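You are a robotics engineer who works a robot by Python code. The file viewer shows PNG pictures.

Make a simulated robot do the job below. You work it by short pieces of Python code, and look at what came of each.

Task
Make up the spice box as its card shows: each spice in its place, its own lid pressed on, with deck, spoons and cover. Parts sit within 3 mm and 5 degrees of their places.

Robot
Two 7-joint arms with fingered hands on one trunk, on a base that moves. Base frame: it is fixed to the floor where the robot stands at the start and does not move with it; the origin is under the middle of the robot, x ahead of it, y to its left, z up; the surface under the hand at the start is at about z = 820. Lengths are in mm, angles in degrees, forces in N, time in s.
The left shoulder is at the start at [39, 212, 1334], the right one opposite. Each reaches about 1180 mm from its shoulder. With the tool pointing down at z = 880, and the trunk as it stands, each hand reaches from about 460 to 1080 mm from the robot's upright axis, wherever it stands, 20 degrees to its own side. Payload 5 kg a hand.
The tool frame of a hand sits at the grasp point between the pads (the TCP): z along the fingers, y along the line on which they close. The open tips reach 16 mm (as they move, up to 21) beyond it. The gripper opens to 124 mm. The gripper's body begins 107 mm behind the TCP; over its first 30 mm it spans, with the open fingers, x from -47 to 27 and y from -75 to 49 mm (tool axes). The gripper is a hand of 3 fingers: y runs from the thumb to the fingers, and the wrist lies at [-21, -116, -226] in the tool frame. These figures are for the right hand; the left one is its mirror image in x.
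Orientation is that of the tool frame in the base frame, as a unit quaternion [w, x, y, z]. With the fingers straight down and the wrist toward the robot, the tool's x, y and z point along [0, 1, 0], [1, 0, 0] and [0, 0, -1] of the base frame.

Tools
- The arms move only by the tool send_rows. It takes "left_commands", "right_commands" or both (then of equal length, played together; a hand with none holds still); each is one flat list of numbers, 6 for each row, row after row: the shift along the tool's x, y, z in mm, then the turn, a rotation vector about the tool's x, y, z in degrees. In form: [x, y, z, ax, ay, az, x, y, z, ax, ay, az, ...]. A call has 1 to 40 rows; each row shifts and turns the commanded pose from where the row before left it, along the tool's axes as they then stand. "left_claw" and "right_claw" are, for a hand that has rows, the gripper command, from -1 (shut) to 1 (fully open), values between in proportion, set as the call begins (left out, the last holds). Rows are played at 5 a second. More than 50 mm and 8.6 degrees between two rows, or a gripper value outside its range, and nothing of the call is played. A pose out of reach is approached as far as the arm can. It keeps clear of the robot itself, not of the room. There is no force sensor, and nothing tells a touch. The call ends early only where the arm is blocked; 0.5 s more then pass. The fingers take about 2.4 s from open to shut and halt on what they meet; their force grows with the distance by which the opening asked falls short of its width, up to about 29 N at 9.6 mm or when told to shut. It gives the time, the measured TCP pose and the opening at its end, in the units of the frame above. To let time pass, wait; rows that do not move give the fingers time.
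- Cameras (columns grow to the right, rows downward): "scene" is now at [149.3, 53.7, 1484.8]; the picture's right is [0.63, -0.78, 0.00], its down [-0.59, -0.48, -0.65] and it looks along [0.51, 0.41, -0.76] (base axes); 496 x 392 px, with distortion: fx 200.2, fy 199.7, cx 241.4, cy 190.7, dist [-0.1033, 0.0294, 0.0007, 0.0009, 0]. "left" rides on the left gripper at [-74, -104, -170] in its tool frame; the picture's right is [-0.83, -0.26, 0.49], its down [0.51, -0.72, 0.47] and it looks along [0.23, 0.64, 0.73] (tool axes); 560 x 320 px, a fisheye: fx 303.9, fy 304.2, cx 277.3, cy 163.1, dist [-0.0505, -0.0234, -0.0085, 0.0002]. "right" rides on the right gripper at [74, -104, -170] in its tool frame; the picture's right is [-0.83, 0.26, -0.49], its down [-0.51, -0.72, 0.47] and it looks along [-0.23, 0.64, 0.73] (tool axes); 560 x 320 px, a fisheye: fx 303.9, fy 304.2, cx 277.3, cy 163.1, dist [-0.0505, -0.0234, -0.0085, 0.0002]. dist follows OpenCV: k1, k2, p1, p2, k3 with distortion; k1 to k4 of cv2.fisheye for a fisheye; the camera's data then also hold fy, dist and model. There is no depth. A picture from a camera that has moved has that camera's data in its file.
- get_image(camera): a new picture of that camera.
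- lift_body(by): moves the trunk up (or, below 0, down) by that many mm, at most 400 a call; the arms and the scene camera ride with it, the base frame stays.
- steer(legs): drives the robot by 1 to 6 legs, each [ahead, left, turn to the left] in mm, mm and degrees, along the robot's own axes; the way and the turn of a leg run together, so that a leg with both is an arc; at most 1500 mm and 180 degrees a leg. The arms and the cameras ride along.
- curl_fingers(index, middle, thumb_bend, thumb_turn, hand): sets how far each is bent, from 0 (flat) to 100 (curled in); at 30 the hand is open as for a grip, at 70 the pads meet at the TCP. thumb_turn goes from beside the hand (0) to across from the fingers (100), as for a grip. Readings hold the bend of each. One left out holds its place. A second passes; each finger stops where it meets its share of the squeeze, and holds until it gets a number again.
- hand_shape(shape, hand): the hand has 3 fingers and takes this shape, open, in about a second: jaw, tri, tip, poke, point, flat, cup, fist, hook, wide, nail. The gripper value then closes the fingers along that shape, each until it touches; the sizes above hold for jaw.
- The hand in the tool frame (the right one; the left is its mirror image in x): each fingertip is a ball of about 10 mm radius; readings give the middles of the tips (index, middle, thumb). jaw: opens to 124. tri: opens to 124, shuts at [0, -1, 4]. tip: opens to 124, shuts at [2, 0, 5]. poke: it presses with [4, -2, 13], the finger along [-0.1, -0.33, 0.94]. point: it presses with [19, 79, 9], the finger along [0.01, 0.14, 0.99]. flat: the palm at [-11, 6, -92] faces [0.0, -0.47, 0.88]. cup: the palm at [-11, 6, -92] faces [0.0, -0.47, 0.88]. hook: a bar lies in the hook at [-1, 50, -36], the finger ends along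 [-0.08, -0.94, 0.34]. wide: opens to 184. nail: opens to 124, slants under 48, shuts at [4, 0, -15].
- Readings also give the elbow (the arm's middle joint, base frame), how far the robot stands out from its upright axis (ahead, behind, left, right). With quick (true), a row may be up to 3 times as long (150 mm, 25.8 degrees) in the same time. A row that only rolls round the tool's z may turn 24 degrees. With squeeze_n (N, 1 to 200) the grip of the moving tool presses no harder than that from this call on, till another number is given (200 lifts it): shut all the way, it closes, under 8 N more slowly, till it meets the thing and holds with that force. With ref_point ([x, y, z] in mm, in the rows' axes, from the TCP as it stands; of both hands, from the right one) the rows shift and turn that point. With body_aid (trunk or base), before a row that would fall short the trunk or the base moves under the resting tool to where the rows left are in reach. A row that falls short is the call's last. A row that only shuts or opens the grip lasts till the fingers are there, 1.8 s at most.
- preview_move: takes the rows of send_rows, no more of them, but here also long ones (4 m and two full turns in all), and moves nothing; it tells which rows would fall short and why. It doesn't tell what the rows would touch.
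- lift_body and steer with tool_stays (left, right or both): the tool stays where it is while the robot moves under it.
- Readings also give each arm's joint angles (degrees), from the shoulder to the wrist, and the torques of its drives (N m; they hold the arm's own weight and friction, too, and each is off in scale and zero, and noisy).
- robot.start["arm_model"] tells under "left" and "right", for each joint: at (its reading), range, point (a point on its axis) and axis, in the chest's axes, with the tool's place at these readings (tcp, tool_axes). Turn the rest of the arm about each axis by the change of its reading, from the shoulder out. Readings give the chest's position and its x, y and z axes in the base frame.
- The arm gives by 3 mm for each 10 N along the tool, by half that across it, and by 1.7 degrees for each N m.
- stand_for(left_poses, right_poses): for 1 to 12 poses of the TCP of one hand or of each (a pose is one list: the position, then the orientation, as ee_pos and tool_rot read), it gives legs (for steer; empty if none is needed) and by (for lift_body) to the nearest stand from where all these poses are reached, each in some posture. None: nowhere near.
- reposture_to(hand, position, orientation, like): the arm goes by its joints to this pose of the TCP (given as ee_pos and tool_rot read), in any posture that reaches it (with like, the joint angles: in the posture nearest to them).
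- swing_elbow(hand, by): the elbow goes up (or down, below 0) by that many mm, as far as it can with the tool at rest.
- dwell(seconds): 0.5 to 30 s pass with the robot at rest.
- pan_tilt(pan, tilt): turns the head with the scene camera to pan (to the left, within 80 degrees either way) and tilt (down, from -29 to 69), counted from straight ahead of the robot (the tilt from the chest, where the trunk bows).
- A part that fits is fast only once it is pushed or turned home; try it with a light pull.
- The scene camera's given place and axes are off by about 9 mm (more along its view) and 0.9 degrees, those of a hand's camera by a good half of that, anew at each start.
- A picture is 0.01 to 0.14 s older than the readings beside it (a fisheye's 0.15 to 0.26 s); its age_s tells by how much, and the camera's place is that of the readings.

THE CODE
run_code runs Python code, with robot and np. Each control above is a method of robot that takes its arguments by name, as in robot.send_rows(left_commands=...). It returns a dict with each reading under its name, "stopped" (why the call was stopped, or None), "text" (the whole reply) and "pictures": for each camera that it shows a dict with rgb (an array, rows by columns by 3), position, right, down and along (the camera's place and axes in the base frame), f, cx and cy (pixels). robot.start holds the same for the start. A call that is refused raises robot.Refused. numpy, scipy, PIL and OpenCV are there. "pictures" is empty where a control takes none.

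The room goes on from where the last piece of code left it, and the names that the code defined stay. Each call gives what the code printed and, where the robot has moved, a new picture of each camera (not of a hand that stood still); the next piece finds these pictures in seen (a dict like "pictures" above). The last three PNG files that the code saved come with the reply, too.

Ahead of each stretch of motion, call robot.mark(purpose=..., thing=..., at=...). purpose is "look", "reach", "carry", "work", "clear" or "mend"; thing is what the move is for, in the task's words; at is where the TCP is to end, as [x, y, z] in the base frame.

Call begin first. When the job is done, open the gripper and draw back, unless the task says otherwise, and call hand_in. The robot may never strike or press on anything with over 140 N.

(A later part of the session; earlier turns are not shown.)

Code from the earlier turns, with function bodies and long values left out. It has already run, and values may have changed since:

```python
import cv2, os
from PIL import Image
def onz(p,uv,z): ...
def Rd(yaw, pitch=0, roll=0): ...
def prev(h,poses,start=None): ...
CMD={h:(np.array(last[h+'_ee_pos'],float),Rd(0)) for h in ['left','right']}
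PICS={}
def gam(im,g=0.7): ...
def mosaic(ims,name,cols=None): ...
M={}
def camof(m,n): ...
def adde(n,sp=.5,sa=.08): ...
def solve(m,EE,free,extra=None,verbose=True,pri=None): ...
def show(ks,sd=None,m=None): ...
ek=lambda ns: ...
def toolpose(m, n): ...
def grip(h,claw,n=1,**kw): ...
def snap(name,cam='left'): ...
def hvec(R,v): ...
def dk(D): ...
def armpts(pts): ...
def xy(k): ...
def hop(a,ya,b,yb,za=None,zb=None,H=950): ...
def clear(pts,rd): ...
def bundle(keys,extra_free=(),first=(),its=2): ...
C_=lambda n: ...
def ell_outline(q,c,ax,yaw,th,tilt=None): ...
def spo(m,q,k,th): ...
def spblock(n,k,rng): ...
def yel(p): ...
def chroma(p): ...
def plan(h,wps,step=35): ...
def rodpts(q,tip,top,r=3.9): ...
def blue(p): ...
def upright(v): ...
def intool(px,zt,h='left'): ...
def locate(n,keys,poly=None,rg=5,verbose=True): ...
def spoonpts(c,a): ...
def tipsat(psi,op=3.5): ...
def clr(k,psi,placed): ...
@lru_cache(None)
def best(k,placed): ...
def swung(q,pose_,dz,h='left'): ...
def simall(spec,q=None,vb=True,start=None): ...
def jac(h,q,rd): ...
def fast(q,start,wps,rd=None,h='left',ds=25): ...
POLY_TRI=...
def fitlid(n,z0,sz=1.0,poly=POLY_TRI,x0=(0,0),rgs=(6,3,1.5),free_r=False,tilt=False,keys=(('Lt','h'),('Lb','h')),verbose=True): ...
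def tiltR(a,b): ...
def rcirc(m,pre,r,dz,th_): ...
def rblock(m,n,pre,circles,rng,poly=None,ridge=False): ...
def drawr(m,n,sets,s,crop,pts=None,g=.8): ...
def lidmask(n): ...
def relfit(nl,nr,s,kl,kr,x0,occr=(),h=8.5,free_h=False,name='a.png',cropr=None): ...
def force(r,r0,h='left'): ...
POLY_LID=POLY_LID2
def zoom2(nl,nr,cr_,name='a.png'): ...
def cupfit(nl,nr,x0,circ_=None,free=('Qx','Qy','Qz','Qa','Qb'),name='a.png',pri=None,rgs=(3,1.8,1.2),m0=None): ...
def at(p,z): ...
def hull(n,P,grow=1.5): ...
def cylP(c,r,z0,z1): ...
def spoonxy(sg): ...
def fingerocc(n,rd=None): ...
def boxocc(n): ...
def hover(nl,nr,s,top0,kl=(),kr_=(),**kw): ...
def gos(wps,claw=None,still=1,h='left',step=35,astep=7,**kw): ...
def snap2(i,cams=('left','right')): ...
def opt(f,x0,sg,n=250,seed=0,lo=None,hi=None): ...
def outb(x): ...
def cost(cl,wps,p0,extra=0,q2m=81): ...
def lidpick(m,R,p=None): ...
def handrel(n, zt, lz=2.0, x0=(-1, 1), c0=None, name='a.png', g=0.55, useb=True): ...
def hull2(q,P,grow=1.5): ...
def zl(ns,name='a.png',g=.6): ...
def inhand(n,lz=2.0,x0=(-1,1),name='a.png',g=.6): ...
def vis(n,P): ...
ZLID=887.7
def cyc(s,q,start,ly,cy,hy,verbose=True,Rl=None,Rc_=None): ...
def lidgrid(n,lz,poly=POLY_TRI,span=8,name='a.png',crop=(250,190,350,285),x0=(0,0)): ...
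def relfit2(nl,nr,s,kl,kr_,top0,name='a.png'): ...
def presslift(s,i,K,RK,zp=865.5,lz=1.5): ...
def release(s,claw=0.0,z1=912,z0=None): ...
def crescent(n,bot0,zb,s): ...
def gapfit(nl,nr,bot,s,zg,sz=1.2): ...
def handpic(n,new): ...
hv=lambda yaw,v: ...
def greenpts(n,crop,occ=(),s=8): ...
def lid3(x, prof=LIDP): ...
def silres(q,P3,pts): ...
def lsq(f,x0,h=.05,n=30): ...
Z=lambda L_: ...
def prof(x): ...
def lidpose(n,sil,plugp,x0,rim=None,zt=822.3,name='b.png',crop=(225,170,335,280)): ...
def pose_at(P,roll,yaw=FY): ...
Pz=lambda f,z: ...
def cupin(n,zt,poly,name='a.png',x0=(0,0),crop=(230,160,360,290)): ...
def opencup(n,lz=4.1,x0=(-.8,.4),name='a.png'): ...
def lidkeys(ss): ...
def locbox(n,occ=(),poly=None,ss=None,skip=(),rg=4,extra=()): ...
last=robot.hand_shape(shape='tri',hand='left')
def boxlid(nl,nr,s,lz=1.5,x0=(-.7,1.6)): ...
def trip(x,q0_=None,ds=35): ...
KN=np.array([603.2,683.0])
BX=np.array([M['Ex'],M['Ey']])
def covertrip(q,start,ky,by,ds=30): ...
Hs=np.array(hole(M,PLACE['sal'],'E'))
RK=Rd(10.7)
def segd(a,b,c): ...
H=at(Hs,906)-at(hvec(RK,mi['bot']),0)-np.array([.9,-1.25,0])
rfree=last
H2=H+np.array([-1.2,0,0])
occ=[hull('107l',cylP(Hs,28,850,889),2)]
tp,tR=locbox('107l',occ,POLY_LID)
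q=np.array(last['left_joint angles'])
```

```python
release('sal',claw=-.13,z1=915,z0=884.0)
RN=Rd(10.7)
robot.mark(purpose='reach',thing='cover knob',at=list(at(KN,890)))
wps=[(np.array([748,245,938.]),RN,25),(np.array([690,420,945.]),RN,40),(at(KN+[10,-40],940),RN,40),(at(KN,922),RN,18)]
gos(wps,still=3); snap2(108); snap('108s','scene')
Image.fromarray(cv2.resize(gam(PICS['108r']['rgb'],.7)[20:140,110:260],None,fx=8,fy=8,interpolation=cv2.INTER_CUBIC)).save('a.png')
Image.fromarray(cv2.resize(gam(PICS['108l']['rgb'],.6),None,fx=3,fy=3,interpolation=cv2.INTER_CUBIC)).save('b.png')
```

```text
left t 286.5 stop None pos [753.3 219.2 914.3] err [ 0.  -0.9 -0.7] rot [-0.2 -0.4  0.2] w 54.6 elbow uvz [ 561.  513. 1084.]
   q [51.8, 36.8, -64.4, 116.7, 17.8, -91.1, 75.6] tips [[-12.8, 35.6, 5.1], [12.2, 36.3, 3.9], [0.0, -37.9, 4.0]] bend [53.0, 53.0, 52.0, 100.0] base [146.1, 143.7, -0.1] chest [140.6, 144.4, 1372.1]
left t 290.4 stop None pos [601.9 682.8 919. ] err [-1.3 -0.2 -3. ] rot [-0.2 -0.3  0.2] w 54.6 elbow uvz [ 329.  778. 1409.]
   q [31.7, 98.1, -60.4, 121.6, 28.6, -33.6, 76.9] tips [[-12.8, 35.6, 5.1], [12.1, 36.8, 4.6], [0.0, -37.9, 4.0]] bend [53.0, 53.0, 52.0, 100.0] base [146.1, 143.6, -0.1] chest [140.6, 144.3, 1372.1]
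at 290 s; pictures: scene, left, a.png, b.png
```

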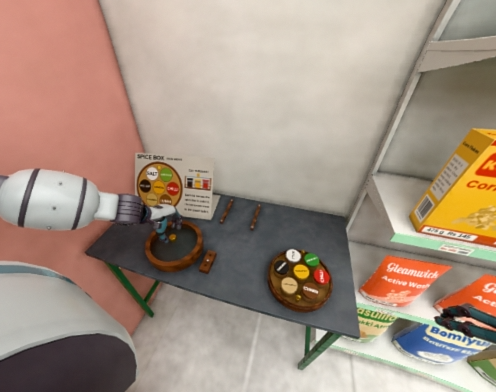

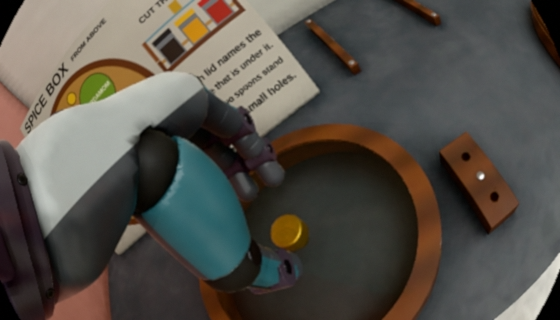

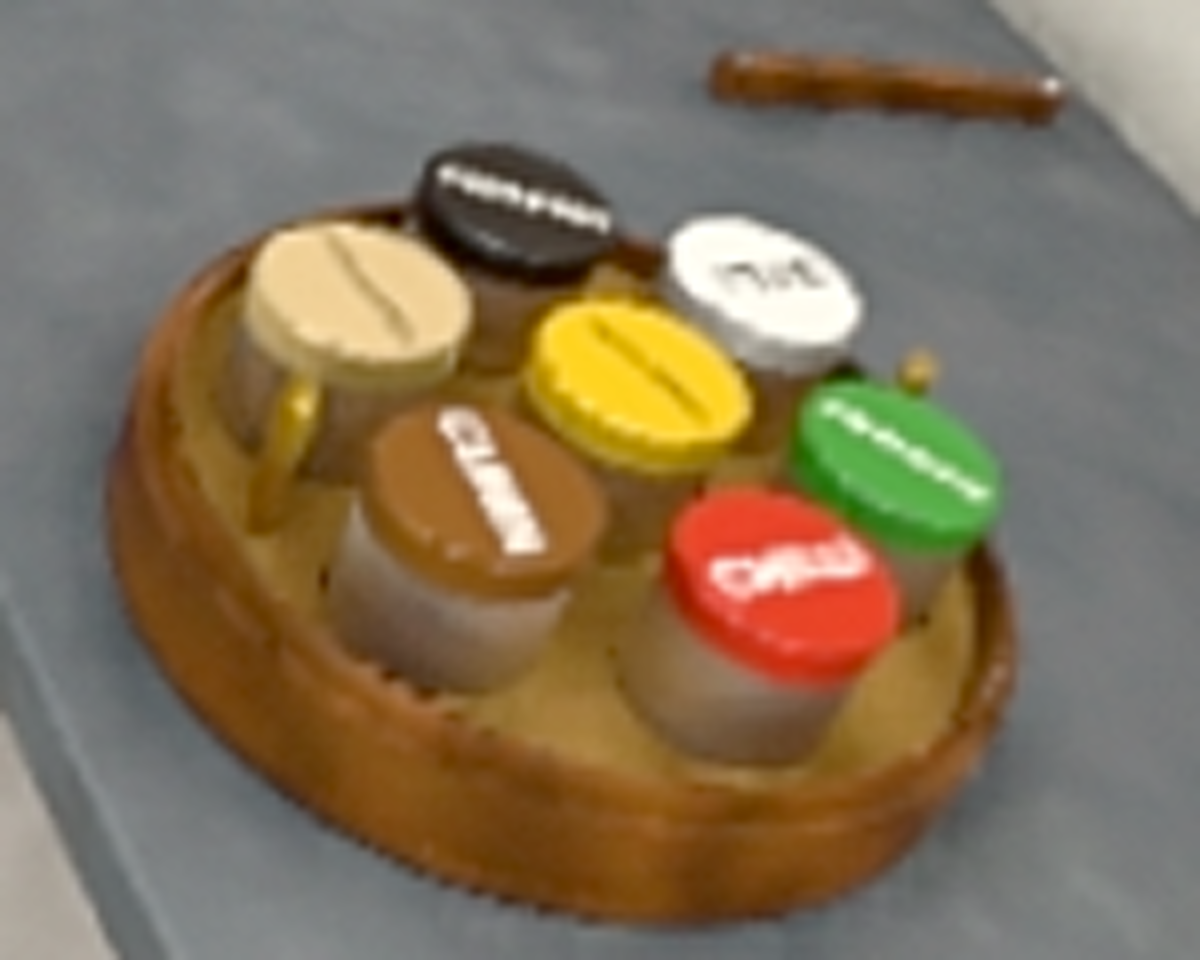

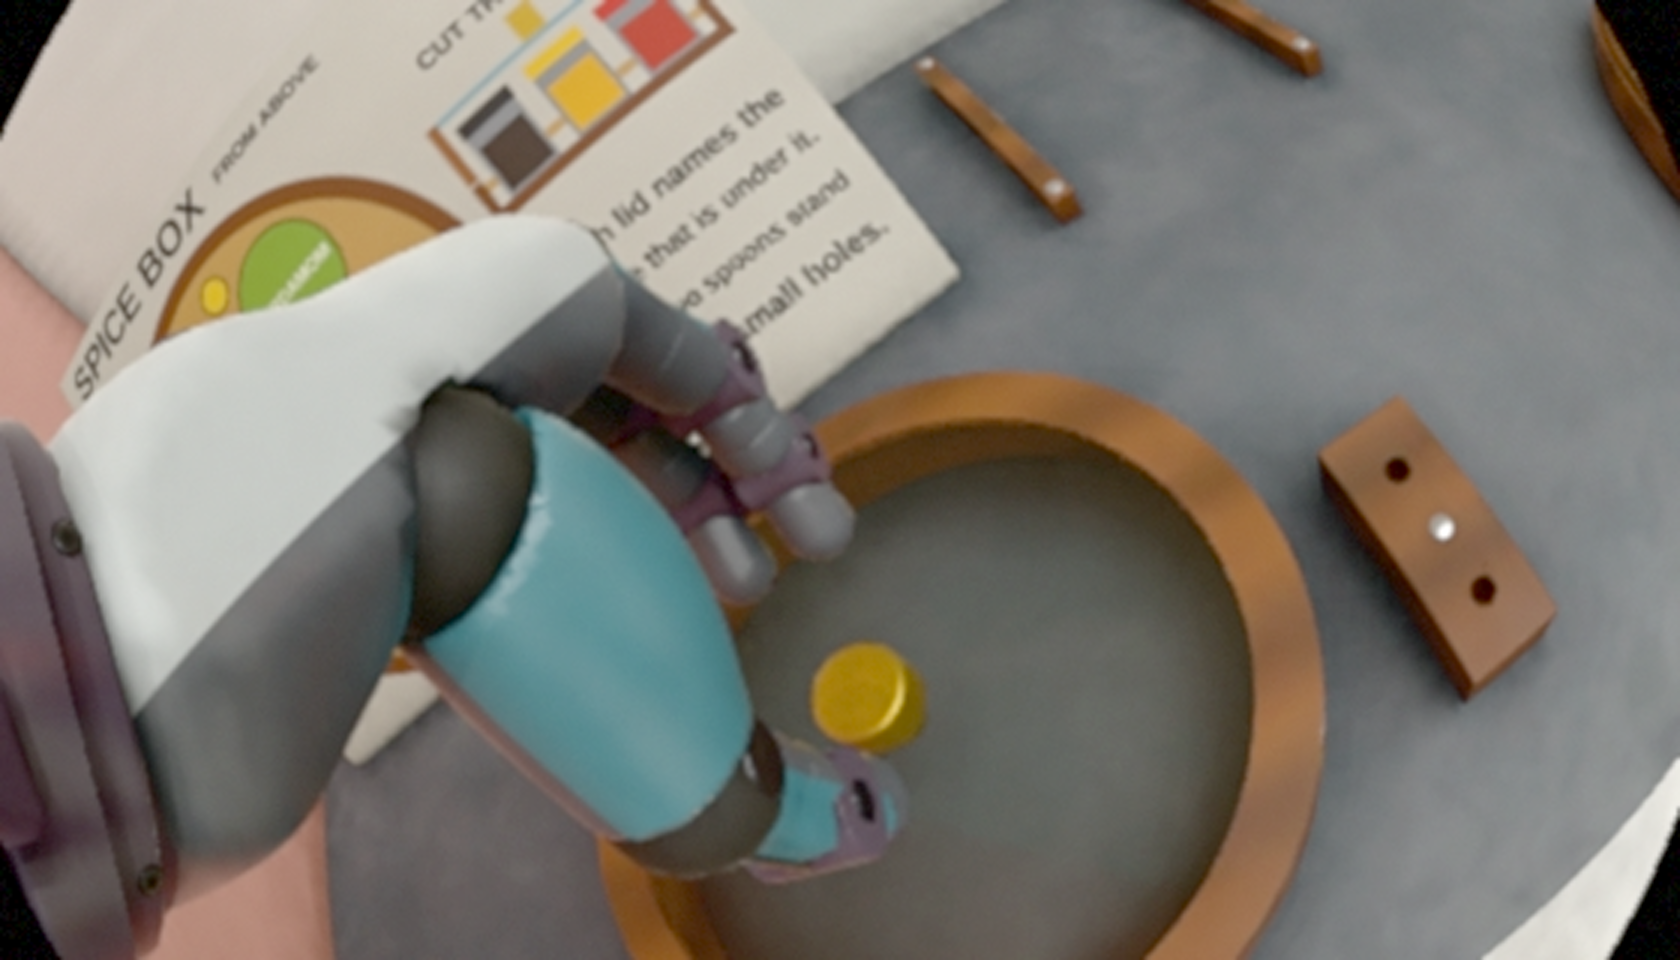

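```python
def cfit(P):
    A=np.c_[2*P[:,:2],np.ones(len(P))]; s=np.linalg.lstsq(A,(P[:,:2]**2).sum(1),rcond=None)[0]; r=np.sqrt(s[2]+s[0]**2+s[1]**2); return s[:2].round(1),r.round(1),np.std(np.linalg.norm(P[:,:2]-s[:2],axis=1)).round(2)
q=C_('108l'); u3=lambda L:(np.array(L,float)+.5)/3-.5
oo=u3([(1030,373),(900,393),(1150,410),(1250,510),(1310,620),(1325,720),(1300,850),(1255,950)])
ii=u3([(1000,420),(880,445),(1100,445),(1200,530),(1245,640),(1250,740),(1210,870),(1150,955),(660,900)])
for z in (866,872,878): print(z,cfit(onz(q,oo,z)),cfit(onz(q,ii,z)))
print(onz(q,u3([(858,690)]),895), toolpose(M,'108l')[0])
print([k for k in PICS if k[:3] in ('100','101','102','103','105','99l','98l')])
mosaic([cv2.resize(gam(PICS[k]['rgb'],.6),None,fx=1.6,fy=1.6) for k in ('101l','102l')],'a.png')
Image.fromarray(cv2.resize(gam(PICS['108s']['rgb'],.7)[200:290,125:235],None,fx=10,fy=10,interpolation=cv2.INTER_CUBIC)).save('b.png')
```

```text
866 (array([601.2, 688. ]), np.float64(123.3), np.float64(1.22)) (array([603.9, 682.8]), np.float64(100.2), np.float64(0.65))
872 (array([598.7, 685.4]), np.float64(120.0), np.float64(1.19)) (array([601.3, 680.3]), np.float64(97.5), np.float64(0.64))
878 (array([596.3, 682.7]), np.float64(116.8), np.float64(1.16)) (array([598.8, 677.8]), np.float64(94.9), np.float64(0.62))
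[603.9 682.3 895. ] [603.5 681.8 920.5]
['98l', '98lh', '99l', '99lh', '100l', '100r', '101l', '101r', '101lh', '102l', '102lh', '103l', '103r', '103lh', '105l', '105r', '105lh']
at 290 s; pictures: a.png, b.png
```

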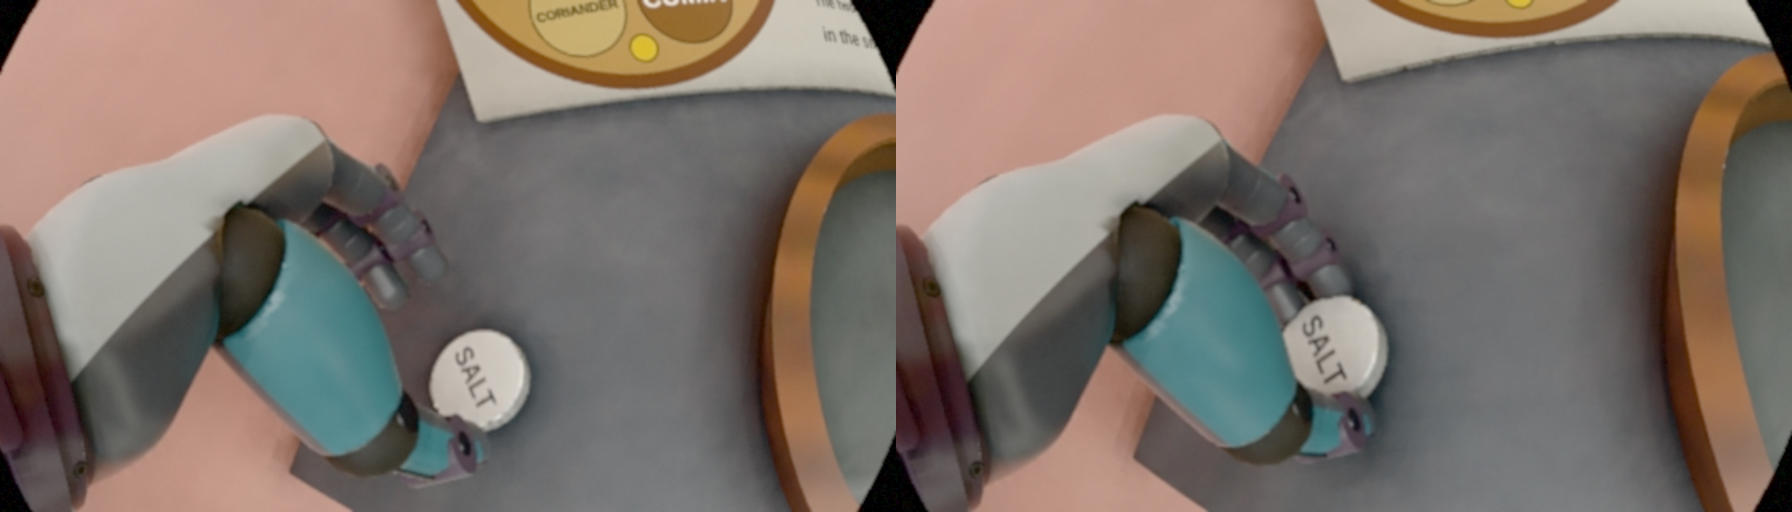

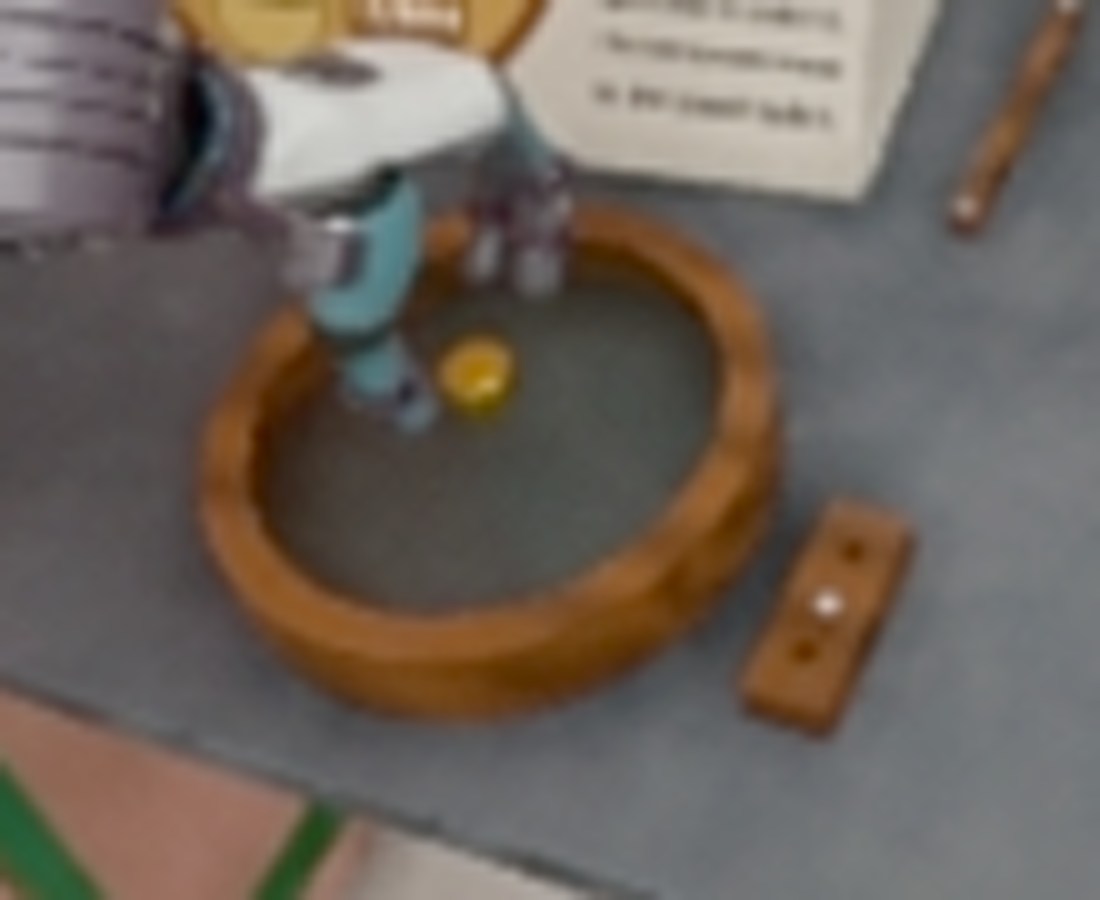

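```python
V=dict(M); V.update(Vx=602.5,Vy=682.,Vz=822.5,Va=0.,Vb=0.,Vro=117.5,Vri=99.,Vh=47.,Vrb=117.5,Vrw=112.5,Vrk=14.,Vhk=72.,Vhk2=61.)
ns=['108l','101l','102l','103l','105l']
for n in ns:
    adde(n,1.2,.15)
    for i in range(6): V.setdefault(n+'e'+str(i),0.)
    PICS[n]['occ']=[]
PICS['108l']['poly']=POLY_TRI; PICS['101l']['poly']=POLY_TRI
for n in ('102l','103l','105l'): PICS[n]['poly']=POLY_LID
RING=[('Vro','Vh','far'),('Vri','Vh','all'),('Vrb',0,'near')]
KNOB=[('Vrk','Vhk','far'),('Vrk','Vhk2','near')]
for rg in (6,4,2.5,1.5):
    B=[rblock(V,n,'V',RING+(KNOB if n=='108l' else []),rg) for n in ns]
    fr=['Vx','Vy','Vro','Vri','Vh','Vrb','Vrk','Vhk','Vhk2']
    sd=solve(V,{},fr+ek(ns),[b[0] for b in B],verbose=False,pri={'Vhk':(72,2),'Vhk2':(61,3)})
show(fr,sd,V); print([(len(b[1]),np.std(b[0](V)).round(2)) for b in B])
print(toolpose(V,'108l')[0].round(1))
Image.fromarray(drawr(V,'108l',[('V',RING+KNOB+[('Vrw',0,0)])],4,(180,100,460,320),B[0][1],g=.6)).save('a.png')
mosaic([drawr(V,'101l',[('V',RING)],3,(420,30,560,320),B[1][1],g=.6),drawr(V,'105l',[('V',RING)],3,(40,30,240,320),B[4][1],g=.6)],'b.png')
```

```text
Vx=602.65±0.73  Vy=682.85±0.64  Vro=118.28±0.37  Vri=99.87±0.32  Vh=47.30±0.32  Vrb=117.06±0.42  Vrk=13.48±0.17  Vhk=74.00±0.49  Vhk2=58.69±0.61
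[(219, np.float64(0.57)), (105, np.float64(0.42)), (82, np.float64(0.39)), (56, np.float64(0.32)), (58, np.float64(0.32))]
[603.  682.5 920.5]
at 290 s; pictures: a.png, b.png
```

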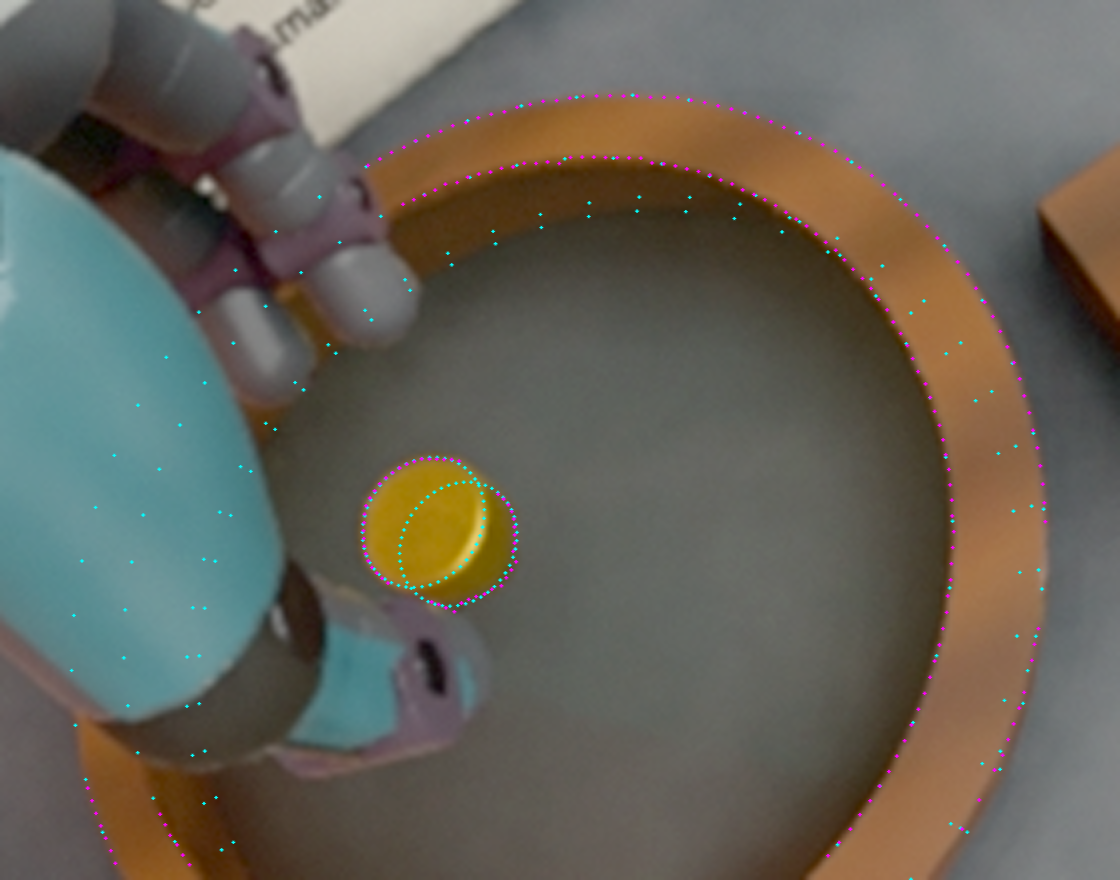

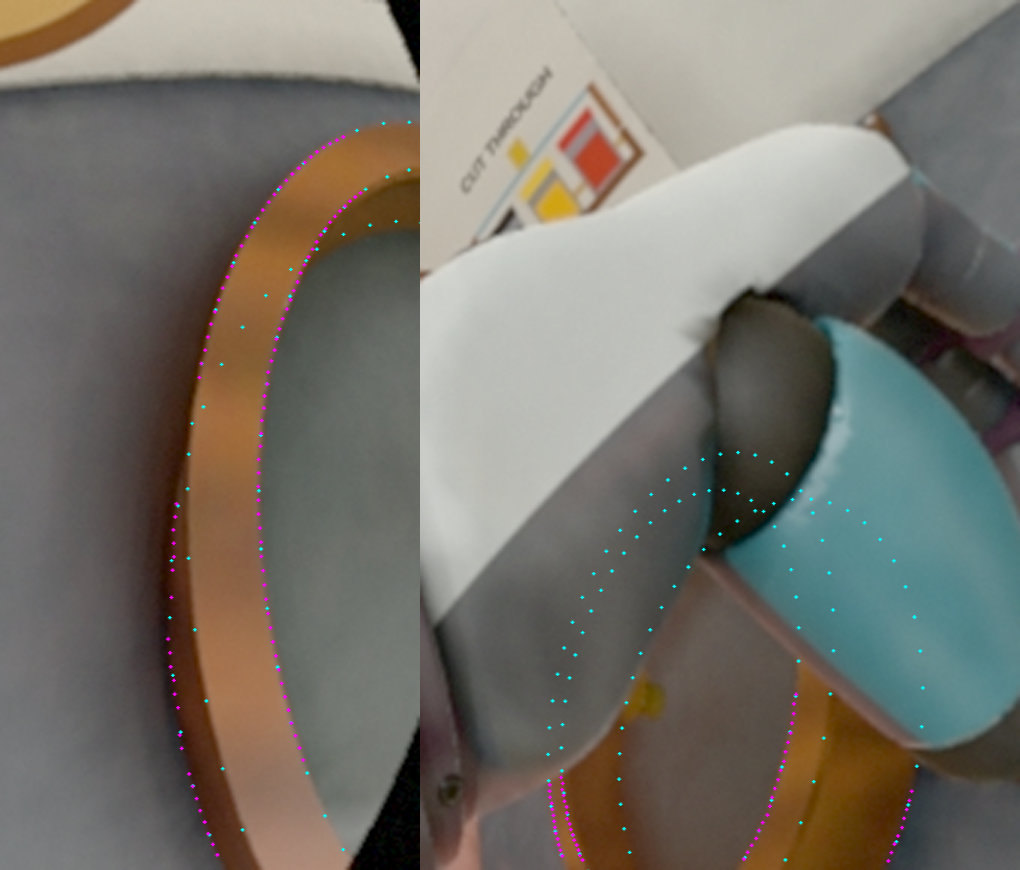

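```python
KG=np.array([602.9,683.2,892.3])
rfree=last
gos([(KG+[0,0,10],RN,15),(KG,RN,6)],still=1)
print(force(last,rfree))
grip('left',-1,1,squeeze_n=25)
print(force(last,rfree))
snap2(109,('left',))
Image.fromarray(cv2.resize(gam(PICS['109l']['rgb'],.6)[140:310,200:380],None,fx=6,fy=6,interpolation=cv2.INTER_CUBIC)).save('a.png')
```

```text
left t 291.6 stop None pos [602.5 682.4 889.5] err [-0.4 -0.8 -2.8] rot [-0.2 -0.3  0.2] w 54.6 elbow uvz [ 338.  782. 1389.]
   q [31.0, 95.4, -61.9, 119.5, 24.6, -33.2, 79.1] tips [[-12.8, 35.6, 5.1], [12.1, 36.8, 4.6], [0.0, -37.9, 4.0]] bend [53.0, 53.0, 52.0, 100.0] base [146.1, 143.6, -0.1] chest [140.6, 144.5, 1372.1]
(array([ 1.2,  0.8, -2.2]), array([ 0.5, -0. , -0.5, -0. ,  0. ,  0.1, -0.1]))
left t 293.7 stop None pos [601.7 682.3 890.5] err [-1.2 -0.9 -1.8] rot [-0.2 -0.3  0.2] w 18.4 elbow uvz [ 338.  782. 1389.]
   q [31.0, 95.4, -61.9, 119.6, 24.4, -33.3, 79.3] tips [[-11.9, 14.9, 4.6], [12.9, 15.6, 4.8], [-0.8, -23.4, 3.0]] bend [66.0, 66.0, 62.0, 100.0] base [146.1, 143.7, -0.1] chest [140.6, 144.5, 1372.1]
(array([ 1.6,  0.4, -2.2]), array([ 0.2,  0. , -0.2, -0. , -0. ,  0.1,  0.1]))
at 294 s; pictures: scene, left, a.png
```

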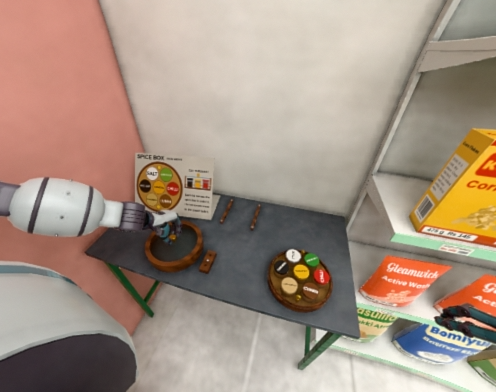

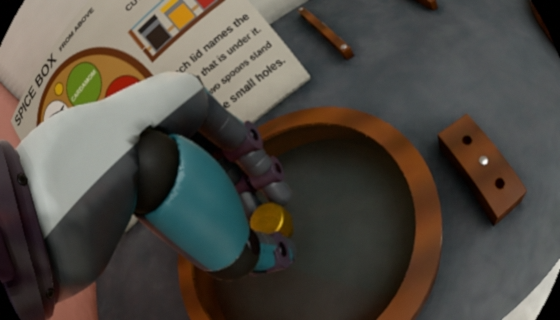

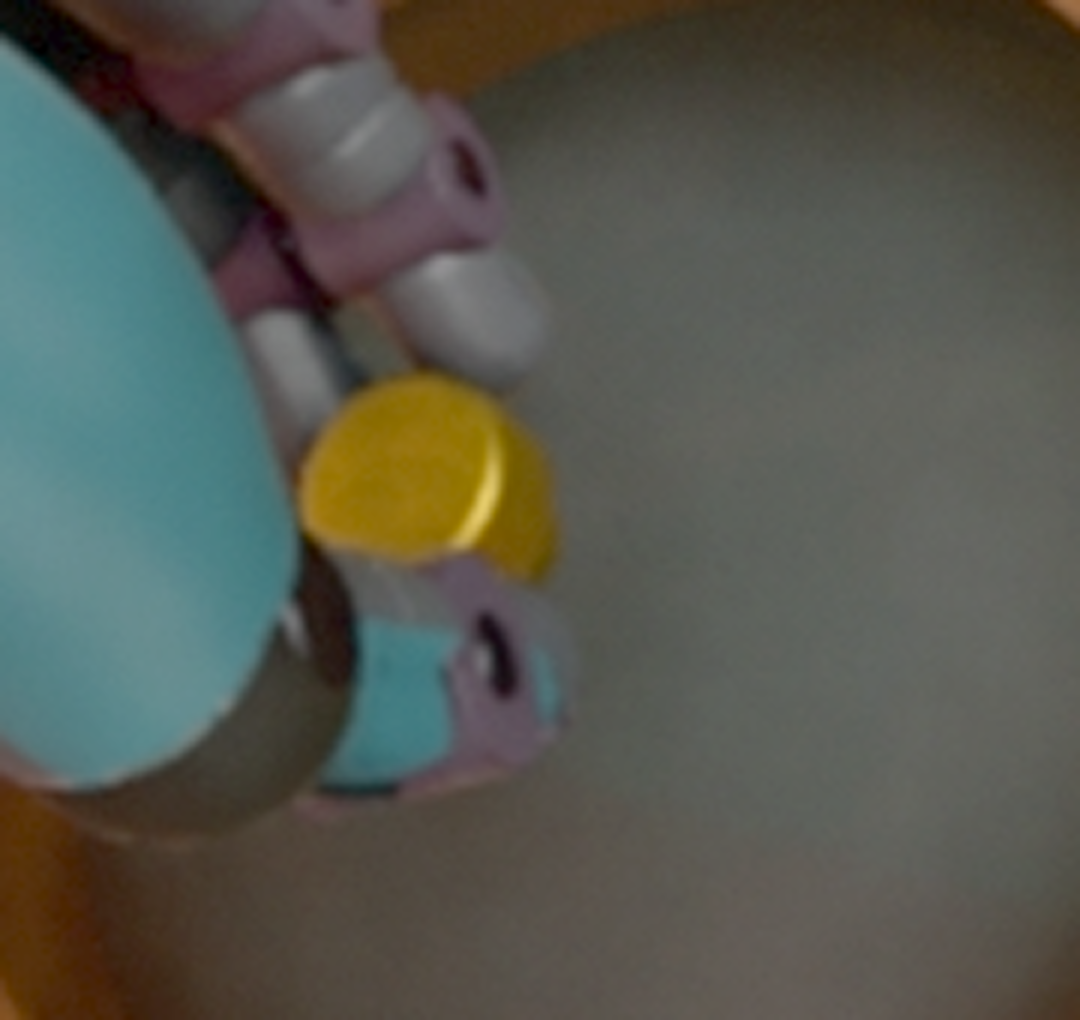

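```python
def coverhand(n,x0=None,free=('Vx','Vy','Vz','Va','Vb'),name='a.png',poly=None,rgs=(5,3,2,1.3)):
    hn=n+'h'; p=handpic(n,hn); p['poly']=poly or POLY_KN; p['occ']=[]; m=dict(V)
    for i in range(6): m[hn+'e'+str(i)]=0.
    m.update(x0 or dict(Vx=0.,Vy=-1.,Vz=-68.5,Va=0.,Vb=0.))
    for rg in rgs:
        f,p1=rblock(m,hn,'V',[('Vro','Vh','far'),('Vri','Vh','all')],rg); f2,p2=rblock(m,hn,'V',KNOB,min(rg,2.5))
        sd=solve(m,{},list(free),[f,f2],verbose=False,pri={'Va':(0,5),'Vb':(0,5)})
    show(list(free),sd,m); print(len(p1),len(p2),np.std(f(m)).round(2),'knob top',rcirc(m,'V',0,m['Vhk'],np.zeros(1))[0].round(1))
    if name: Image.fromarray(drawr(m,hn,[('V',RING+KNOB+[('Vrw',0,0)])],4,(160,85,470,320),np.r_[p1,p2],g=.6)).save(name)
    return m
POLY_KN=[(0,0),(60,0),(160,68),(200,68),(240,98),(262,122),(280,152),(294,180),(295,200),(284,205),(270,201),(256,206),(250,218),(256,232),(280,233),(296,240),(298,262),(285,275),(235,285),(205,272),(130,225),(60,320),(0,320)]
c109=coverhand('109l',name='b.png')
rfree=last
robot.mark(purpose='carry',thing='cover',at=list(at(BX,922)))
gos([(KG+[0,0,8],RN,4),(KG+[0,0,24],RN,8)],still=3); print(force(last,rfree))
snap2(110,('left',))
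c110=coverhand('110l')
```

```text
Vx=-2.32±0.17  Vy=0.83±0.07  Vz=-68.48±0.15  Va=0.26±0.11  Vb=0.03±0.10
177 18 0.37 knob top [-2.   0.9  5.5]
left t 295.3 stop None pos [603.7 683.7 913.7] err [ 0.8  0.5 -2.6] rot [-0.2 -0.3  0.2] w 15.3 elbow uvz [ 333.  782. 1408.]
   q [31.3, 97.6, -60.5, 121.2, 27.8, -33.6, 77.3] tips [[-13.5, 15.1, 4.7], [12.9, 15.6, 4.8], [0.9, -21.5, 3.8]] bend [67.0, 66.0, 63.0, 100.0] base [146.1, 143.7, -0.1] chest [140.8, 144.8, 1372.1]
(array([-1.5, -0.6, -0.7]), array([-0.5,  0.1,  0.4, -0.1,  0.2,  0.4, -0. ]))
Vx=-2.02±0.18  Vy=0.73±0.07  Vz=-68.47±0.15  Va=1.29±0.11  Vb=-0.09±0.11
177 11 0.41 knob top [-0.3  0.6  5.5]
at 295 s; pictures: scene, left, b.png, a.png
```

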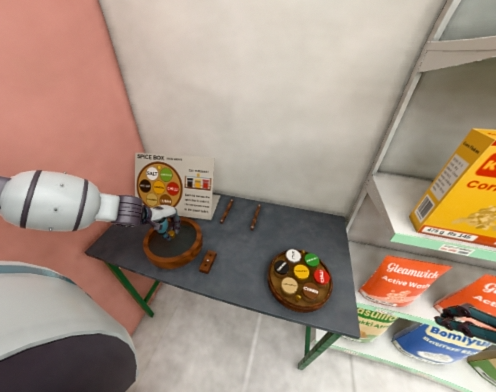

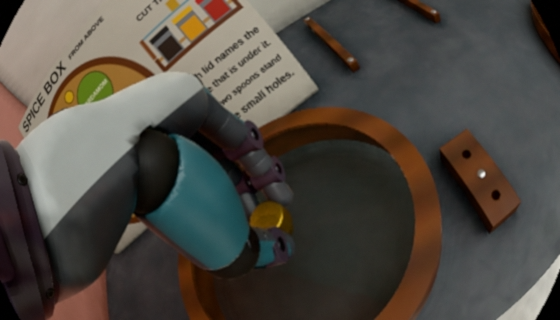

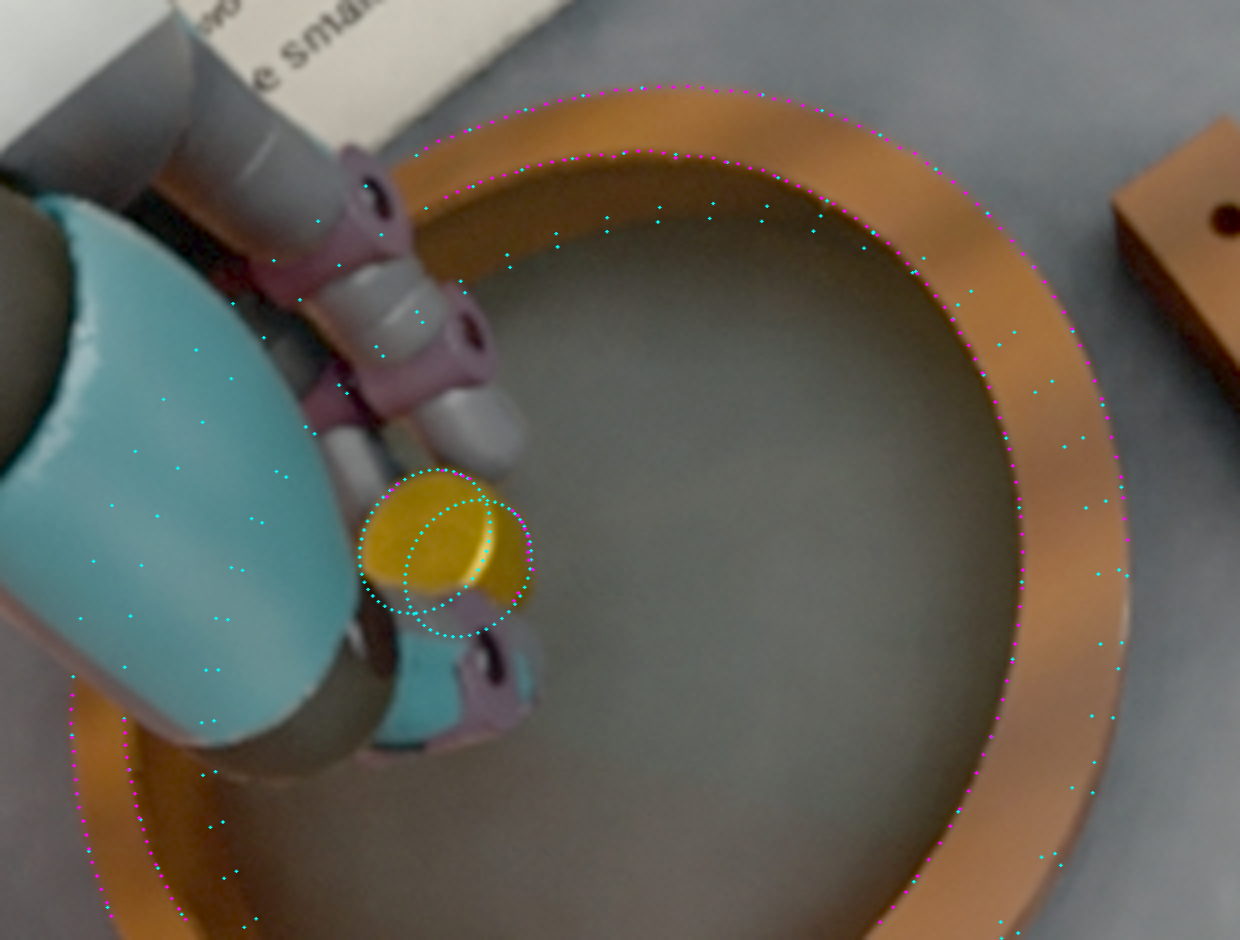

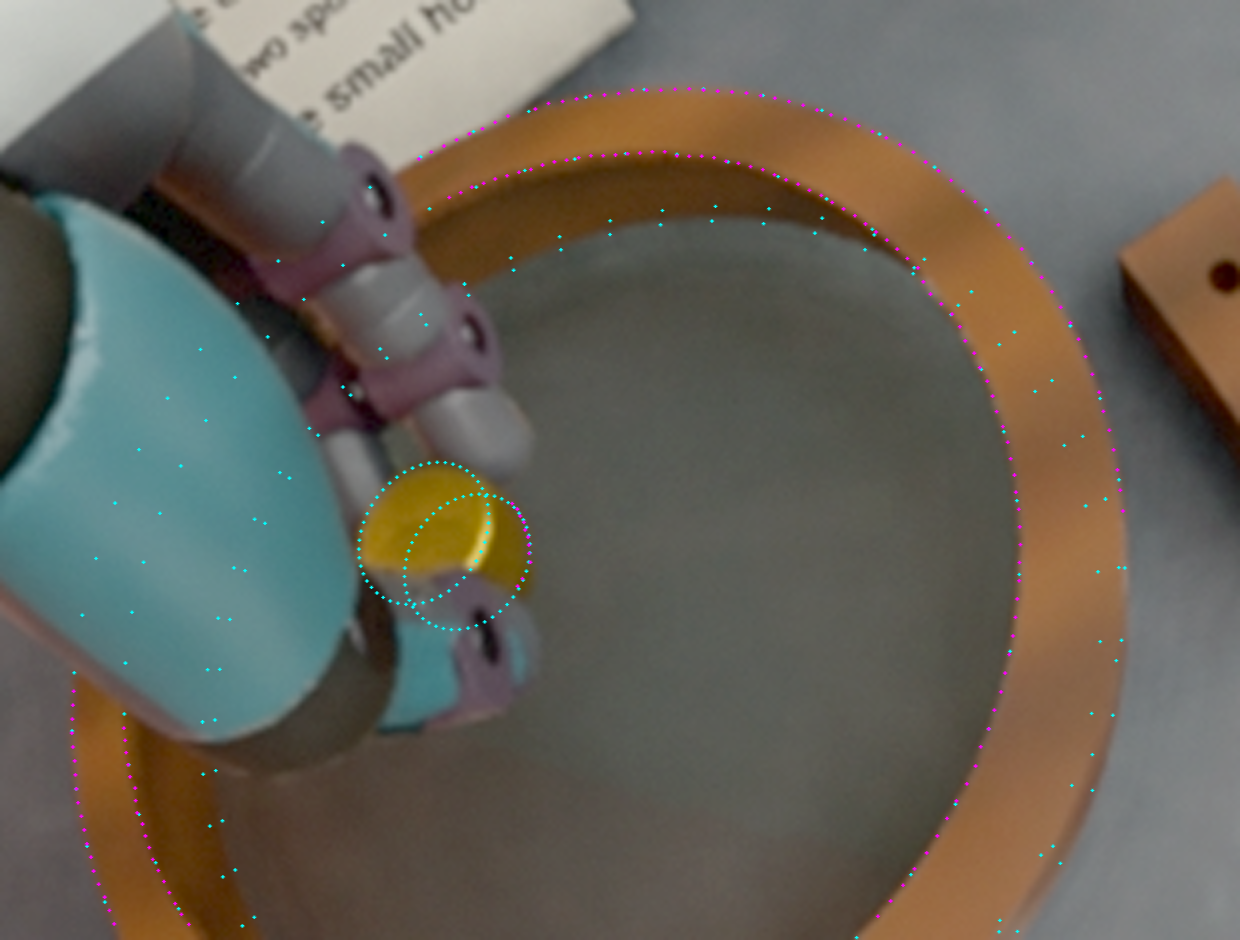

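```python
q=camof(V,'108l')
cA=onz(q,u3([(958,272)]),823); cB=onz(q,u3([(355,765)]),823); print(cA.round(),cB.round())
Bx=np.array([M['Xx'],M['Xy']]); print(Bx,BX)
via=[KG[:2],KG[:2]+[5,-40],np.array([640,450.]),np.array(BX)]
for a,b in zip(via[:-1],via[1:]):
    print([round(min(segd(a,b,cA+(cB-cA)*t) for t in np.linspace(0,1,21))-118,1)])
RB=Rd(0)
wps=[(KG+[0,-4,45],RN,12),(np.array([612,630,965.]),Rd(10),22),(np.array([640,470,980.]),Rd(7),30),(at(BX+[-8,35],980),Rd(1),30),(at(BX,972),RB,16),(at(BX,936),RB,9)]
print(fast(np.array(last['left_joint angles']),CMD['left'],wps))
print(prev('left',[(w[0],w[1]) for w in wps])['text'])
```

```text
[814. 641. 823.] [ 677. 1048.  823.]
[700.4 173. ] [700.9 173.6]
[np.float64(68.2)]
[np.float64(76.3)]
[np.float64(140.0)]
(array([ 49.8,  34.8, -63.6, 123.6,  17.9, -93. ,  68.4]), {'jl': 7, 'q2': 99, 'lsh': 91, 'rsh': 251, 'wall': 77, 'tab': 102, 'body': 179}, [array([ 332.,  784., 1405.]), array([ 329.,  784., 1414.]), array([ 392.,  761., 1289.]), array([ 545.,  553., 1096.]), array([ 561.,  513., 1082.]), array([ 559.,  499., 1072.])])
every row is in reach
left fingertips at the last pose, as now bent (base frame): [[716.0, 160.0, 930.0], [717.0, 186.0, 929.0], [679.0, 173.0, 931.0]]
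at 295 s; pictures: scene
```

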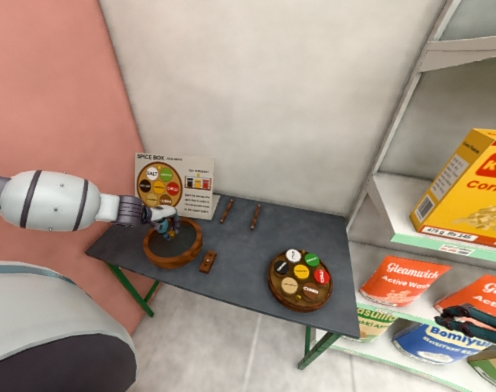

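```python
Bc=np.array([700.7,173.3,0])
T=Bc-at(hvec(RB,[c110['Vx'],c110['Vy'],0]),0)-np.array([.8,-1.2,0]); print(T)
wps=[(KG+[0,-4,45],RN,12),(np.array([612,630,965.]),Rd(10),22),(np.array([640,470,980.]),Rd(7),30),(at(T+[-10,45,0],980),Rd(1),30),(at(T,976),RB,16),(at(T,968),RB,8)]
gos(wps,still=3); snap2(111); snap('111s','scene')
c111=coverhand('111l',x0={k:c110[k] for k in ('Vx','Vy','Vz','Va','Vb')})
Image.fromarray(cv2.resize(gam(PICS['111r']['rgb'],.7)[0:140,100:280],None,fx=7,fy=7,interpolation=cv2.INTER_CUBIC)).save('b.png')
```

```text
[701.9 173.8   0. ]
left t 300.9 stop None pos [702.  172.2 964.3] err [ 0.1 -1.6 -3.7] rot [-0.1  0.1  0.3] w 15.2 elbow uvz [ 568.  500. 1085.]
   q [53.0, 35.2, -64.0, 124.8, 21.1, -95.0, 69.5] tips [[-13.6, 15.0, 5.0], [13.3, 14.1, 5.5], [-0.7, -21.3, 2.3]] bend [66.0, 67.0, 63.0, 100.0] base [146.1, 143.6, -0.1] chest [140.3, 144.1, 1372.6]
Vx=-0.50±0.16  Vy=0.71±0.07  Vz=-72.88±0.13  Va=0.63±0.11  Vb=-1.34±0.11
182 21 0.43 knob top [ 0.3 -1.   1.1]
at 301 s; pictures: scene, left, a.png, b.png
```

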